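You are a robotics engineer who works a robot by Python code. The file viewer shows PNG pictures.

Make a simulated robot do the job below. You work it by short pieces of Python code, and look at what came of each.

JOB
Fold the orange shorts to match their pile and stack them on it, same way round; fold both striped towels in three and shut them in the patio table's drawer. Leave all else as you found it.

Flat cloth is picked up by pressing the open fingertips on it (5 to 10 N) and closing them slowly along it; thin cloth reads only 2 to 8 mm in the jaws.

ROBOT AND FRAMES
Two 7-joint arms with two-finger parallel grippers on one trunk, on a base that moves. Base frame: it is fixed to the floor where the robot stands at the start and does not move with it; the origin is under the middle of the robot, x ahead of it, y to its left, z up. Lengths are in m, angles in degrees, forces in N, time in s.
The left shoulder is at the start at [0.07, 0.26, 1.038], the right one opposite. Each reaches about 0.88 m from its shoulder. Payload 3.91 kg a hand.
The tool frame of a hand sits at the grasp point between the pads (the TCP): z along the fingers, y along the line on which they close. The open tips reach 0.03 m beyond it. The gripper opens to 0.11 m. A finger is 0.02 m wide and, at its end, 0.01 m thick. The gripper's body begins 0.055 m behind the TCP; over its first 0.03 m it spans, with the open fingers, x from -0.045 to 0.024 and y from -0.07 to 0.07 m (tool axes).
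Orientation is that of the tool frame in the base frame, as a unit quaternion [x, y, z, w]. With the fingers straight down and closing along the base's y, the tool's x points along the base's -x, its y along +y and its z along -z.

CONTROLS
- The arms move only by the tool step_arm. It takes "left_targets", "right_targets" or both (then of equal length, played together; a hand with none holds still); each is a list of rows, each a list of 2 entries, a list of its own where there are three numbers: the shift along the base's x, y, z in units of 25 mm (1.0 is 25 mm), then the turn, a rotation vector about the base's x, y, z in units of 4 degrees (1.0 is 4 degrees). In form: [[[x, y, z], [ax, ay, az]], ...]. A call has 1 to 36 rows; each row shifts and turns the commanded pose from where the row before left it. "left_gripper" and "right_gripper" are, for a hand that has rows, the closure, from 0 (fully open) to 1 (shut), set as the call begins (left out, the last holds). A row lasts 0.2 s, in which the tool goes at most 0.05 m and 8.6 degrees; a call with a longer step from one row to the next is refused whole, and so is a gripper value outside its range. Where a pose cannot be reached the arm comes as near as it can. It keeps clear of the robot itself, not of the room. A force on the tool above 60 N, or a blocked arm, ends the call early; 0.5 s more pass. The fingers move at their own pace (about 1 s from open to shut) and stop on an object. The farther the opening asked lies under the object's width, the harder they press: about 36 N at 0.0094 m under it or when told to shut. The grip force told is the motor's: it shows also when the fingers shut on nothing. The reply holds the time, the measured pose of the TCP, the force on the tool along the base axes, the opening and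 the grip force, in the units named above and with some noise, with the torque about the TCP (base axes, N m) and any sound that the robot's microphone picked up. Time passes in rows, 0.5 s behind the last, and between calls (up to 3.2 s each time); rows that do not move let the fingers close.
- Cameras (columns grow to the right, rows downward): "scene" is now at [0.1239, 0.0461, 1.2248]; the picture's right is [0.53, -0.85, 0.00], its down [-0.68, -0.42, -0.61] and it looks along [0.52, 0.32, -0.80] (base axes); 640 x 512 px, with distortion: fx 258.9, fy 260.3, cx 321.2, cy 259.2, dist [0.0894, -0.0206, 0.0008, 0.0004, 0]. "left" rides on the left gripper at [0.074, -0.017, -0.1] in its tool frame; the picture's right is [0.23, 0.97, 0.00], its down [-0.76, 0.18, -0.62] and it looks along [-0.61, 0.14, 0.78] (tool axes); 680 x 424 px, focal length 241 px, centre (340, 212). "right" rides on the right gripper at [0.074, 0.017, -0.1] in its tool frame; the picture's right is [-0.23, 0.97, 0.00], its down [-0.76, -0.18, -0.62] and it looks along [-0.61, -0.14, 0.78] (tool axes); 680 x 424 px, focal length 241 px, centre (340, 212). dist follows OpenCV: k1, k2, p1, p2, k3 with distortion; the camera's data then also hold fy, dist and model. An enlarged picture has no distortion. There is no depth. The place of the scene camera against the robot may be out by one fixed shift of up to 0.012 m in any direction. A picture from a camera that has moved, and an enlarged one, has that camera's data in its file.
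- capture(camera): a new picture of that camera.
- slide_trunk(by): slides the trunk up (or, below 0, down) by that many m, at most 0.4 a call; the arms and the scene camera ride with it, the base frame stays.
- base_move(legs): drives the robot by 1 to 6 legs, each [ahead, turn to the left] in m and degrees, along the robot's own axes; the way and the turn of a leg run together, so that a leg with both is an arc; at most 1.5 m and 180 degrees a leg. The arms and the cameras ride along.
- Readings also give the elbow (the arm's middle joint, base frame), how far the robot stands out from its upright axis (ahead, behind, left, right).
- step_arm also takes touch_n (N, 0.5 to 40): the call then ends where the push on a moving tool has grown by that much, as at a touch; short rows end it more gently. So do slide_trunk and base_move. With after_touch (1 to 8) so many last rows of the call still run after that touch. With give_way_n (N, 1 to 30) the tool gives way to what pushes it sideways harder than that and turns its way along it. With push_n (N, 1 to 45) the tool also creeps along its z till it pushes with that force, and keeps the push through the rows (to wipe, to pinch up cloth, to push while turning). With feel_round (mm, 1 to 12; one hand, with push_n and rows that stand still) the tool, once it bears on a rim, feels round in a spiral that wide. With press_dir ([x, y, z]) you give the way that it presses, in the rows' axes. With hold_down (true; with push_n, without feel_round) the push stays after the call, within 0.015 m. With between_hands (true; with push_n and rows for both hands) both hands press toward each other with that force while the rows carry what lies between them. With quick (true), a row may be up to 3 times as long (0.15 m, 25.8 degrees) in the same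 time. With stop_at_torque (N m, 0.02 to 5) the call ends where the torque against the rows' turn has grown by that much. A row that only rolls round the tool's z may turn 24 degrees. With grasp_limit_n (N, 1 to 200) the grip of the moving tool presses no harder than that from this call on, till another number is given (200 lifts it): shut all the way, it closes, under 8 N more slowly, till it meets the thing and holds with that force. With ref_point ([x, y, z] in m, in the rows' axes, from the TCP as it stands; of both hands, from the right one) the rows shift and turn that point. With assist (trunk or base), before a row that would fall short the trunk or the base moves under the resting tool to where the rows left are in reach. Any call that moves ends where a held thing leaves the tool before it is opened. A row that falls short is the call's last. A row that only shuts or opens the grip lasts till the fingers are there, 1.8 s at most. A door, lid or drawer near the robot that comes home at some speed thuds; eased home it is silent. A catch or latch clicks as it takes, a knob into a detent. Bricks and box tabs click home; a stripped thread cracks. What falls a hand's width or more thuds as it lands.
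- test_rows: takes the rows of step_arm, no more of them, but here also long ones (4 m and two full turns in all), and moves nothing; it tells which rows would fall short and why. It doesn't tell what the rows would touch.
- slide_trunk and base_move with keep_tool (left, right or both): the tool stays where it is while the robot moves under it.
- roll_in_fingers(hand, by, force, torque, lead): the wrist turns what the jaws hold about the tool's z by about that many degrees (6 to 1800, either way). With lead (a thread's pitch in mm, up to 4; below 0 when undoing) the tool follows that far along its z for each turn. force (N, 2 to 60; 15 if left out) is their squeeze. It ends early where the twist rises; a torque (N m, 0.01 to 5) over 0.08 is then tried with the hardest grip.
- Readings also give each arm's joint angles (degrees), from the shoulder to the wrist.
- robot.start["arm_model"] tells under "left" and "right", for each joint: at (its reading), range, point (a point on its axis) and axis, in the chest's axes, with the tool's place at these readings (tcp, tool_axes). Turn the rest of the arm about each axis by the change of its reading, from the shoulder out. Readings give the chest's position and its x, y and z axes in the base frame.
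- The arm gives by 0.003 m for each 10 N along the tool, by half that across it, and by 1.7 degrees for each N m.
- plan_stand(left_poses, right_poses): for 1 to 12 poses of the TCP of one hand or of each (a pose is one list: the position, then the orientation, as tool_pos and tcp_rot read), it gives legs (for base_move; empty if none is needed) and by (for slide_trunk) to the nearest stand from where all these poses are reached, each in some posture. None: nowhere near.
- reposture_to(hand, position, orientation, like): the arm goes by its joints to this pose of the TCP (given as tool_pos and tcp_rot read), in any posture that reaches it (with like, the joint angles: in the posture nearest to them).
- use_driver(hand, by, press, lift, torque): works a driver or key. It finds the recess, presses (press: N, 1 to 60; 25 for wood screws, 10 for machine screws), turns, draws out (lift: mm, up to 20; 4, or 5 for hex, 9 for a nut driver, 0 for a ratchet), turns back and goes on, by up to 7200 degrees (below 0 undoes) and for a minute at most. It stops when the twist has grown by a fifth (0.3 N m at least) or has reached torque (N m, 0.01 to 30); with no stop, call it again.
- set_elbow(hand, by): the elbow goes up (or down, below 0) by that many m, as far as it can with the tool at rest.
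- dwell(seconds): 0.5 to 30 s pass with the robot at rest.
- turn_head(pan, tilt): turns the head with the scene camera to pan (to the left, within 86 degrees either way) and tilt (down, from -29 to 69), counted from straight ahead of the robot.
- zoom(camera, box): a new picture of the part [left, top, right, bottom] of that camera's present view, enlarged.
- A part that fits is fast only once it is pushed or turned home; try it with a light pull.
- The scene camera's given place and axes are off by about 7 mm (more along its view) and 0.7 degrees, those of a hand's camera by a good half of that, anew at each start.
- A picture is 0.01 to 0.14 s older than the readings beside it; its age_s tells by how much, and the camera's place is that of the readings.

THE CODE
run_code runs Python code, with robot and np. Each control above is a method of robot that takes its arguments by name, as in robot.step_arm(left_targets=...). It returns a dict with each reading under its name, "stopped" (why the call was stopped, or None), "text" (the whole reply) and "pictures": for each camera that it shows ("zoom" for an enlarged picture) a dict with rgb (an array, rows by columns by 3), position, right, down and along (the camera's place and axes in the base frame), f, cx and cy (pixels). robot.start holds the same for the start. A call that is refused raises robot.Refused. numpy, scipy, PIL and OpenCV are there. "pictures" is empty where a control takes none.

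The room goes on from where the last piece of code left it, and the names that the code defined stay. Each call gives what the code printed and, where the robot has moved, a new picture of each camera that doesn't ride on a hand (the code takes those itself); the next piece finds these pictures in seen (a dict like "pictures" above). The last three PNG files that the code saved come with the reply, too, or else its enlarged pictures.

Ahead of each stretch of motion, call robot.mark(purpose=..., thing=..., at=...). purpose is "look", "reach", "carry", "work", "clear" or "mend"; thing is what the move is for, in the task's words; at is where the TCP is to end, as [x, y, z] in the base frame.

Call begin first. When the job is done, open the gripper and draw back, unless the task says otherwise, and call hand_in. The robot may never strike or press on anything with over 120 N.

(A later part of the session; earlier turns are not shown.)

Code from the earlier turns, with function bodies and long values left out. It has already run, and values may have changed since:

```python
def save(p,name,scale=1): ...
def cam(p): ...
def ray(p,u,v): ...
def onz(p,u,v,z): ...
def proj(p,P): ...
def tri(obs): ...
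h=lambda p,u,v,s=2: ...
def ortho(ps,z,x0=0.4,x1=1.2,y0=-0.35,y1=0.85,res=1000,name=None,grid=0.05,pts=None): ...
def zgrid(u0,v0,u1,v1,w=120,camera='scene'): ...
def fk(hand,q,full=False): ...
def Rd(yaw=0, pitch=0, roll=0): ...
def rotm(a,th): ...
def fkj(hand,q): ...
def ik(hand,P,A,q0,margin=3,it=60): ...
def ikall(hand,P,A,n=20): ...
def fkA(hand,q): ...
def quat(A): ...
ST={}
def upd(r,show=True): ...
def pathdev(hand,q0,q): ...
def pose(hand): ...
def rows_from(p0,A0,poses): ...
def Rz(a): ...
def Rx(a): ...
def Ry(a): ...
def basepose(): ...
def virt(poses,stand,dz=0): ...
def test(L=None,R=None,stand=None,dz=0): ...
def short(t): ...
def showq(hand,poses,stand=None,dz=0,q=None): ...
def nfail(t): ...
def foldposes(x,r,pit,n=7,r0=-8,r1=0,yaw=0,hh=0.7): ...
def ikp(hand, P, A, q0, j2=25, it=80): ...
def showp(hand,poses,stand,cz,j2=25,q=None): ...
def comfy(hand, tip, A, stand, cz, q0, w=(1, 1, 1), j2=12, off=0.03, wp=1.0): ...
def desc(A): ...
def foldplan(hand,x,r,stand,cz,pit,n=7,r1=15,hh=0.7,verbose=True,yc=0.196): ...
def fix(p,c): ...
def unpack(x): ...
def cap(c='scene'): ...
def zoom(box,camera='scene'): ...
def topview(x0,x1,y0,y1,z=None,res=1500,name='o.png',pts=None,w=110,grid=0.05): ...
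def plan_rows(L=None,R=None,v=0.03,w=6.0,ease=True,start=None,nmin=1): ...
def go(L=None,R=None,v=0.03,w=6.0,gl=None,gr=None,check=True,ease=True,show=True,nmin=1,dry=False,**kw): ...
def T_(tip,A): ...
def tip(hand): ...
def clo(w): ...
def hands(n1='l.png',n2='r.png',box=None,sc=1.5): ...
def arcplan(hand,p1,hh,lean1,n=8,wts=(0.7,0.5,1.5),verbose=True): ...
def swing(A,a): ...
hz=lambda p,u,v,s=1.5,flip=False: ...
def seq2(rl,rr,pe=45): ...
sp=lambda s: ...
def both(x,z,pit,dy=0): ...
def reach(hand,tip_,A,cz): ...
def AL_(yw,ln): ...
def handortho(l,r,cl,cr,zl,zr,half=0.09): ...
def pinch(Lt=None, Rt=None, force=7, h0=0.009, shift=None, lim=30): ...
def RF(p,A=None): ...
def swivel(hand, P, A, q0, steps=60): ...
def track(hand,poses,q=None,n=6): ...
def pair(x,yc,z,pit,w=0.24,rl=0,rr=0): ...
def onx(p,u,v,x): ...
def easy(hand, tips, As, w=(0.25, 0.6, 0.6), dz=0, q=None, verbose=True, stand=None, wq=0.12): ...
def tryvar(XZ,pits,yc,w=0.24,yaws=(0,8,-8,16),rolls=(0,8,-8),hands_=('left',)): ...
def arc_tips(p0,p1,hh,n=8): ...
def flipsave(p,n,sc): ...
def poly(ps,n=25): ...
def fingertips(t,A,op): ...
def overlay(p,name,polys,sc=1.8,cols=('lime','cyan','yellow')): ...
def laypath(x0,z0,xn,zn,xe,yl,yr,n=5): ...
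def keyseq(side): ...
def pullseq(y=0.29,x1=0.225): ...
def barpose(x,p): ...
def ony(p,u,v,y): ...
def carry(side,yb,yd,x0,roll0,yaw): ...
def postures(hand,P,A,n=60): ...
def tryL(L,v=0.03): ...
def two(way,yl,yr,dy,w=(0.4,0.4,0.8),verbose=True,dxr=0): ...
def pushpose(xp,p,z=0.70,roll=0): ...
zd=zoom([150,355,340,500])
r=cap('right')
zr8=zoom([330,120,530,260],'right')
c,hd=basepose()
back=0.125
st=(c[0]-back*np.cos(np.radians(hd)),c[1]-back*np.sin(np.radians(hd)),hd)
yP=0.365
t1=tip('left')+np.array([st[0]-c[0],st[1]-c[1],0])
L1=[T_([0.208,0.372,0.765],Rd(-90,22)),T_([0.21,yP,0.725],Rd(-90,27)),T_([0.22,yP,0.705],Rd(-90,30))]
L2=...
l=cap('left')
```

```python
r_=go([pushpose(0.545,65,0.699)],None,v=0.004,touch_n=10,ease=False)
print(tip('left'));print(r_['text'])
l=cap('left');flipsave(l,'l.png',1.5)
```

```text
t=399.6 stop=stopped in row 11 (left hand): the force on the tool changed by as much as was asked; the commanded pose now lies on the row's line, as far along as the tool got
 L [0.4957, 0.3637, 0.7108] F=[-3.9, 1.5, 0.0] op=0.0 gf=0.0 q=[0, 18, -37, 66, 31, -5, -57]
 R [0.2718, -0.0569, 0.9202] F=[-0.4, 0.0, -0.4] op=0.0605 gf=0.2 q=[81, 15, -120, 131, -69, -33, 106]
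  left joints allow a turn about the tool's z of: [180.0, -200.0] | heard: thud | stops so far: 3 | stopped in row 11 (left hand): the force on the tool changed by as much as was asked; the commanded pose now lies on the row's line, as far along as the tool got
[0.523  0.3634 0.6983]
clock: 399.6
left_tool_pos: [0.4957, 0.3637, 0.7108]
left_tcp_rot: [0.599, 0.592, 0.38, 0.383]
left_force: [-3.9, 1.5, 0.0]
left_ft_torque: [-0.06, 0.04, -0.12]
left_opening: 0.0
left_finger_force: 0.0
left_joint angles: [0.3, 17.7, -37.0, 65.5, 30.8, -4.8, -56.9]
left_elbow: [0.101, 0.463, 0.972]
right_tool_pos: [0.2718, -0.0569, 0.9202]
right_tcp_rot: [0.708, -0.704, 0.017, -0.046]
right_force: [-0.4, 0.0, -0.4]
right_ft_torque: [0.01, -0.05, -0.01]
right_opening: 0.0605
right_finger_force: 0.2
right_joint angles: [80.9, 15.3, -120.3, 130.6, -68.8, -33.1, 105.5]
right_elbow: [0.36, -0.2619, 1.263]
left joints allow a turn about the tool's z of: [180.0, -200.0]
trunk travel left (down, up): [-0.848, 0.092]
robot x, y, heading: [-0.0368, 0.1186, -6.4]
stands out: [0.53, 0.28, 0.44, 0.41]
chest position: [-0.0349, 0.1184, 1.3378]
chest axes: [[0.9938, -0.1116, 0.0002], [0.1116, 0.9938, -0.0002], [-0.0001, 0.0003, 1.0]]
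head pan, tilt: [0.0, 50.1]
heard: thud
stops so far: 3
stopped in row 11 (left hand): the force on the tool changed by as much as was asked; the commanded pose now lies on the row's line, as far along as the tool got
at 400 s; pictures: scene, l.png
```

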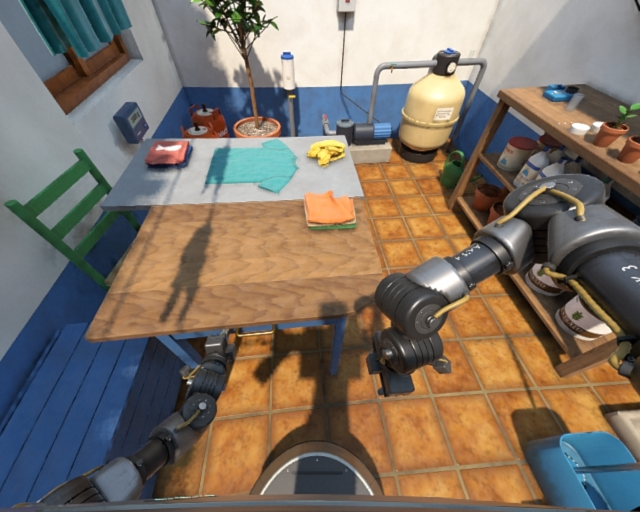

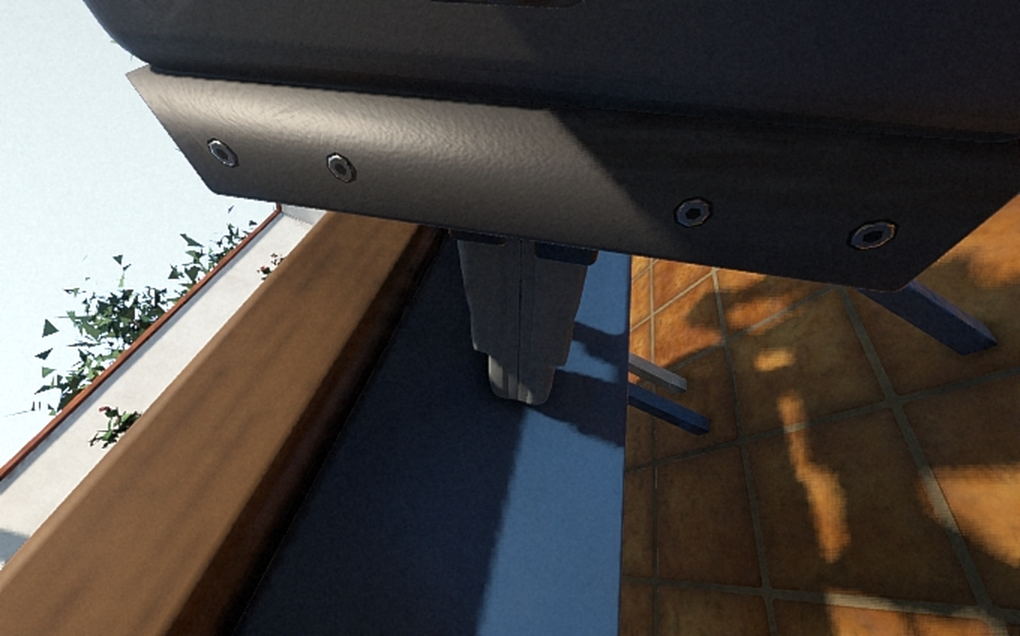

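```python
robot.mark(purpose='clear',thing="patio table's drawer",at=[0.31,0.39,0.83])
go([T_([0.47,0.364,0.705],Rd(-90,64)),T_([0.43,0.367,0.72],Rd(-90,60))],None,v=0.025,show=False,ease=False)
tr_=tip('right');Ar_=pose('right')[1]
go([T_([0.375,0.375,0.76],Rd(-90,50)),T_([0.335,0.385,0.81],Rd(-90,38))],[T_(tr_,Ar_),T_(tr_,Ar_)],v=0.025,gl=0.0,gr=0.0,nmin=5)
s=cap();save(s,'s.png',1.8)
l=cap('left');flipsave(l,'l.png',1.5)
zh=zoom([150,300,360,380]);save(zh,'z1.png',1.7)
```

```text
t=403.3 stop=None
 L [0.3166, 0.3852, 0.8338] F=[-1.9, 0.6, 1.1] op=0.11 gf=0.0 q=[-24, 35, -34, 124, 35, -56, -70]
 R [0.2713, -0.0571, 0.9197] F=[-0.3, 0.1, -0.4] op=0.1098 gf=0.1 q=[81, 15, -120, 130, -69, -33, 106]
  left joints allow a turn about the tool's z of: [110.0, -260.0] | right joints allow a turn about the tool's z of: [60.0, -270.0] | stops so far: 3
at 403 s; pictures: scene, s.png, l.png, z1.png
```

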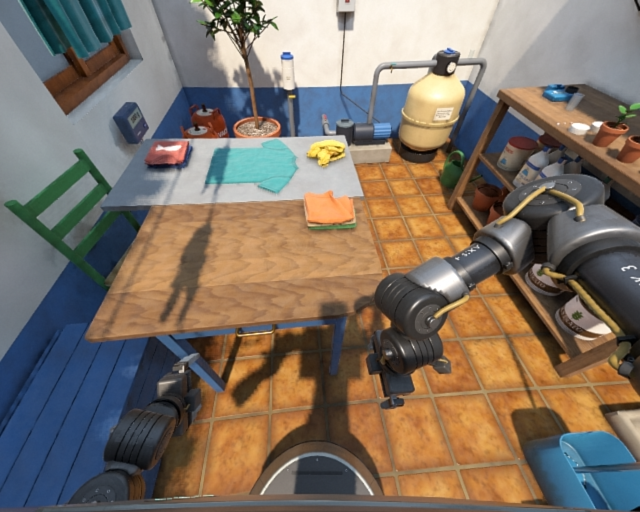

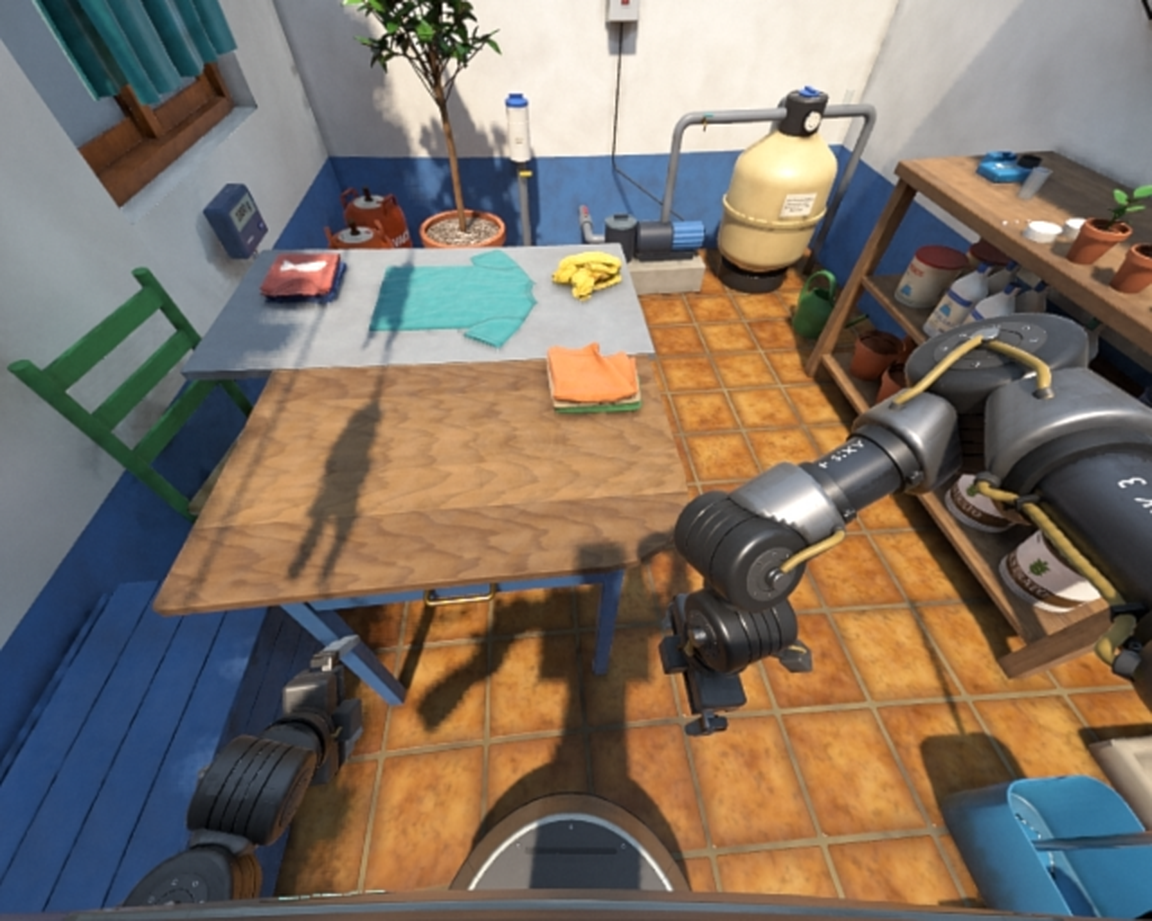

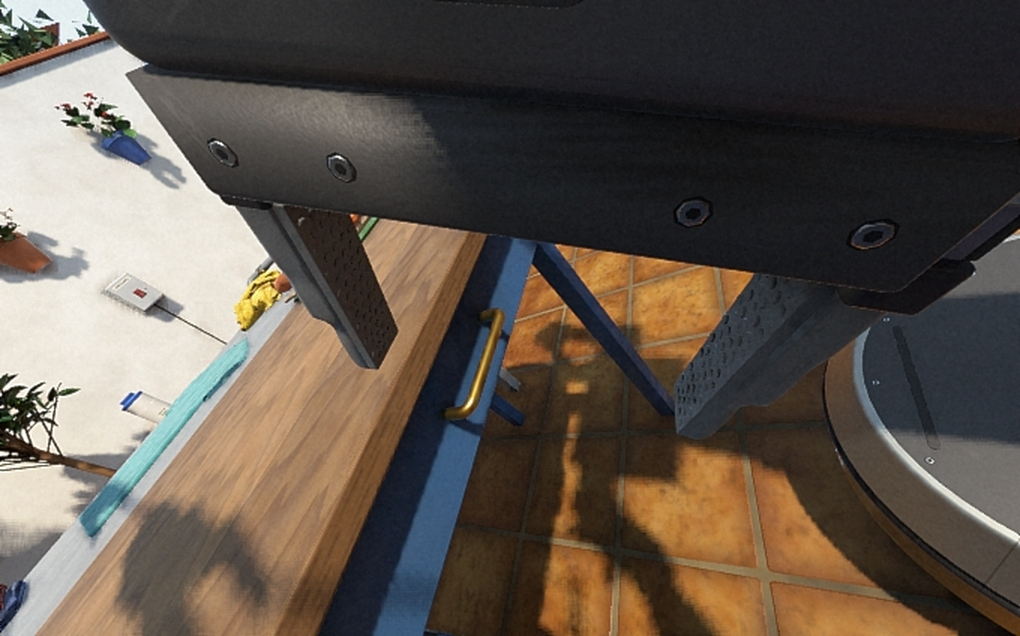

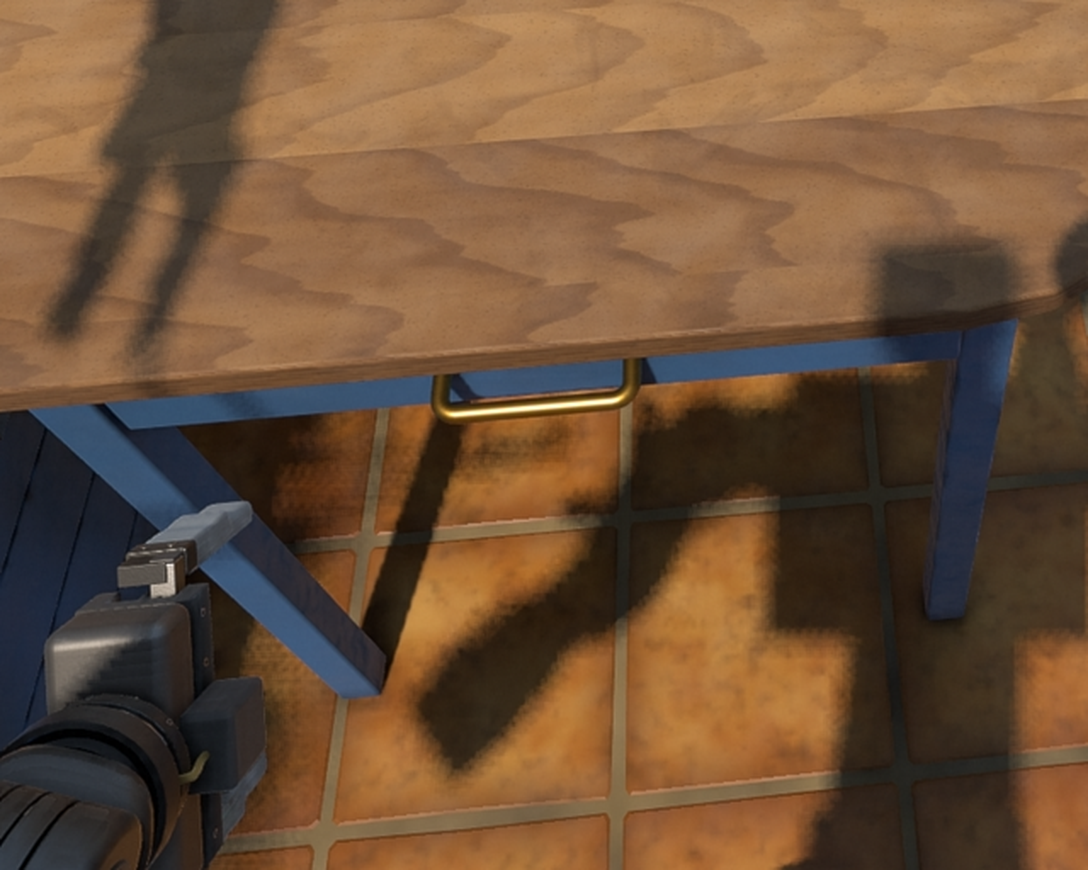

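```python
print('bar',onz(*h(zh,535,406,1.7),0.706).round(4),onz(*hz(l,484,370,1.5,True),0.706).round(4))
zp=zoom([295,180,365,236]);save(zp,'z1.png',1.8)
r=cap('right');flipsave(r,'r.png',1.5)
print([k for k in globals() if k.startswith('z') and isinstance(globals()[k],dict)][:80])
save(robot.start['pictures']['scene'],'s0.png',1.8)
```

```text
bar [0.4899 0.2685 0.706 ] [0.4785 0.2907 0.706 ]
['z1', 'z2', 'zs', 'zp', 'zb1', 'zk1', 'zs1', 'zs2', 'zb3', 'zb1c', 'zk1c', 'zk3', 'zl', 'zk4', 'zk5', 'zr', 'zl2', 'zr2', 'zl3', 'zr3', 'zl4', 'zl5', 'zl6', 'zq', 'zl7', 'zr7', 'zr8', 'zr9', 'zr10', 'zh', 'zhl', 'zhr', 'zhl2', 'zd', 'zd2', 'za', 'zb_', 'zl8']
at 403 s; pictures: z1.png, r.png, s0.png
```

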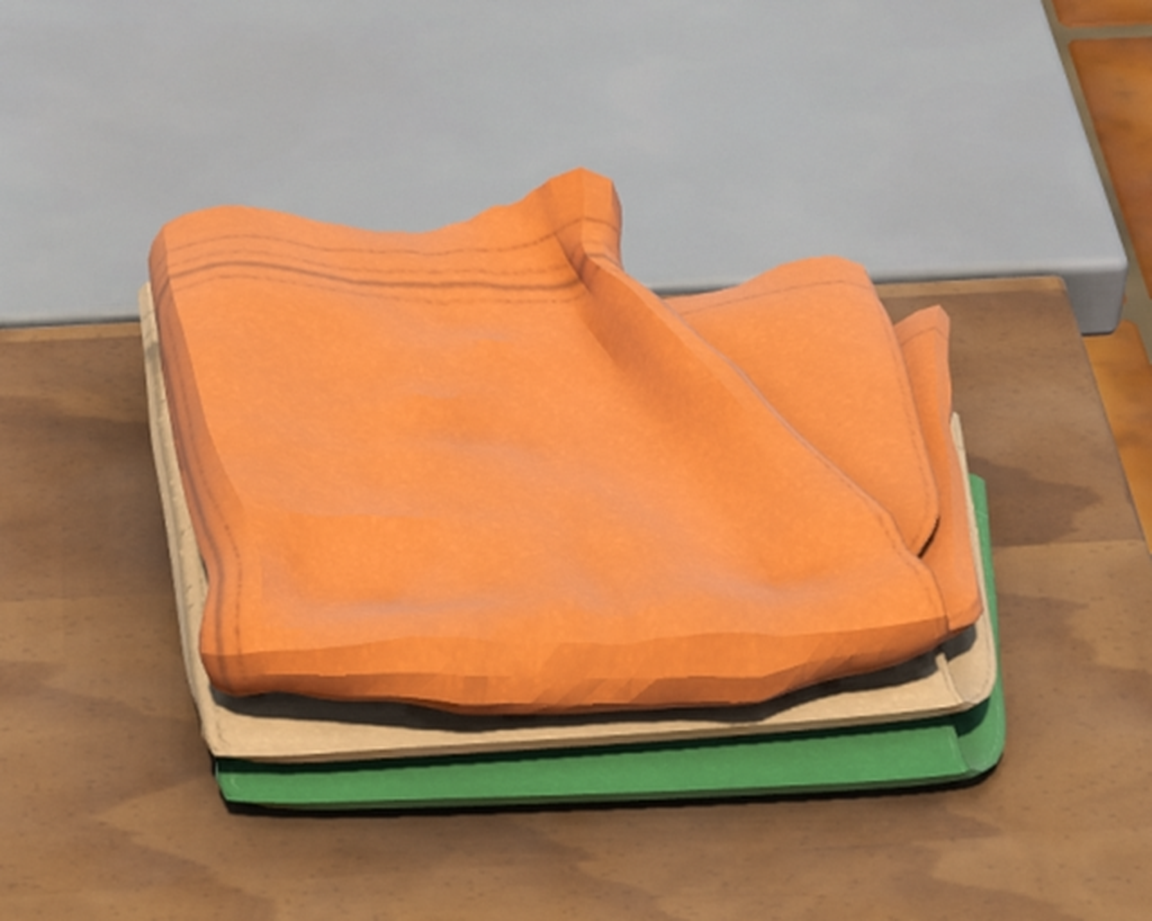

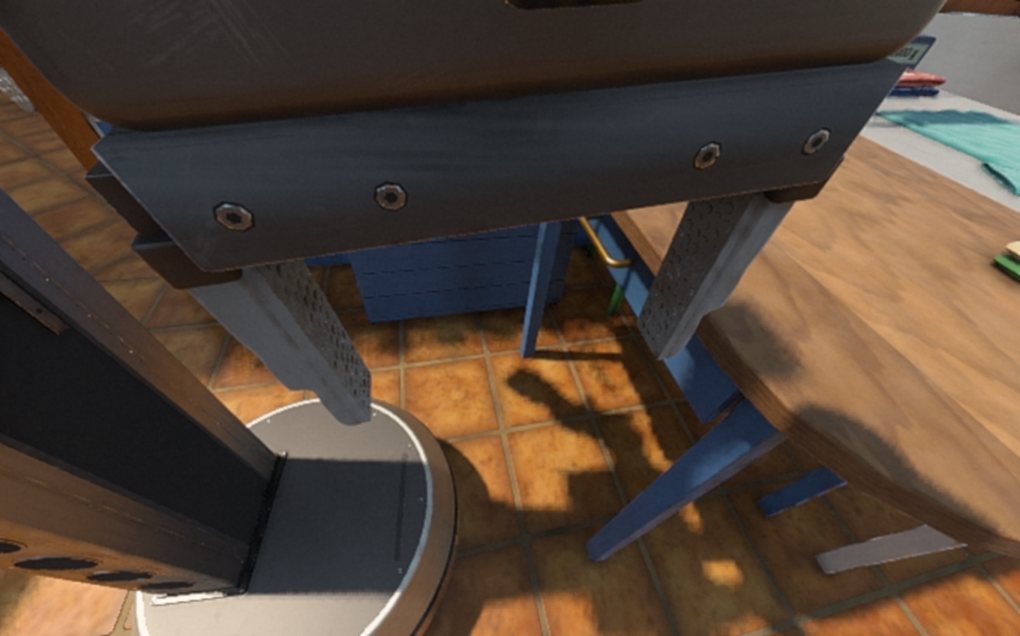

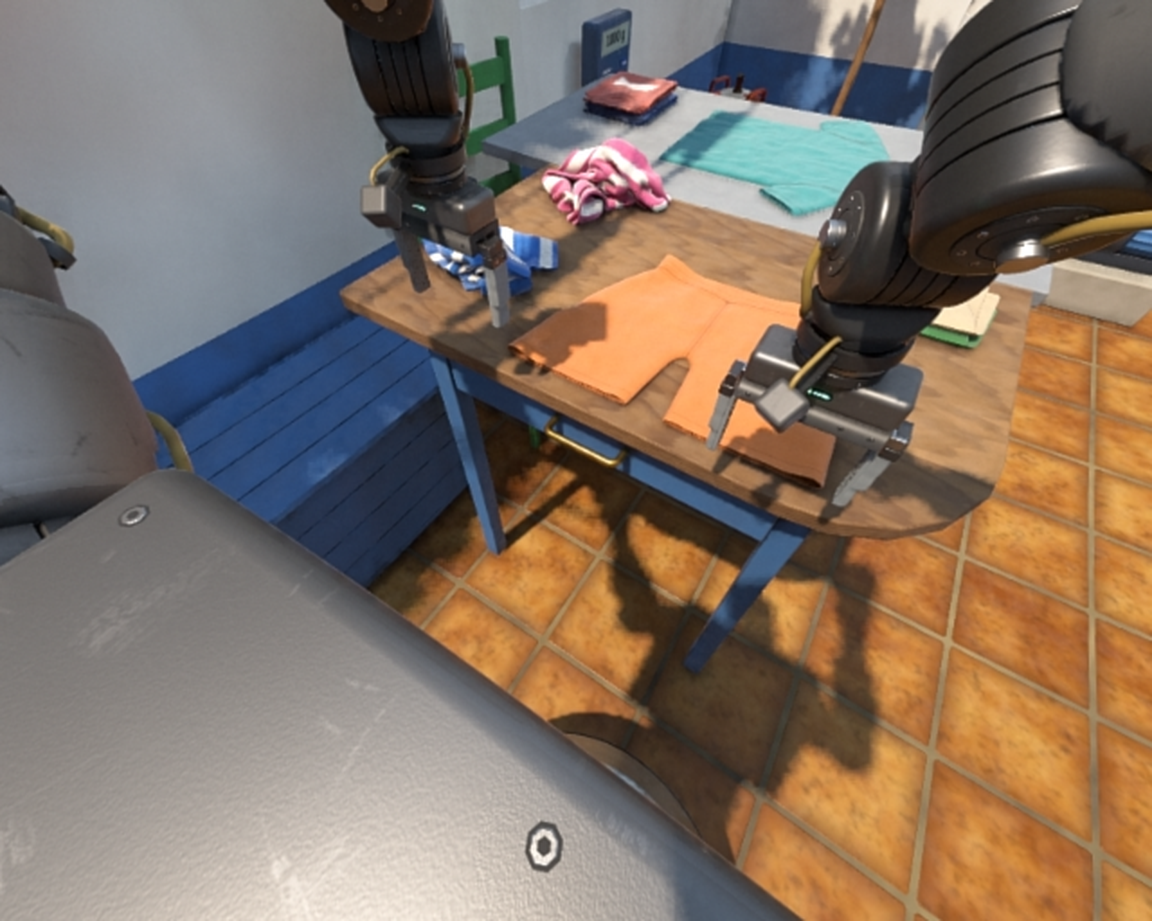

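Request:
hand_in()

```text
Handed in.
```

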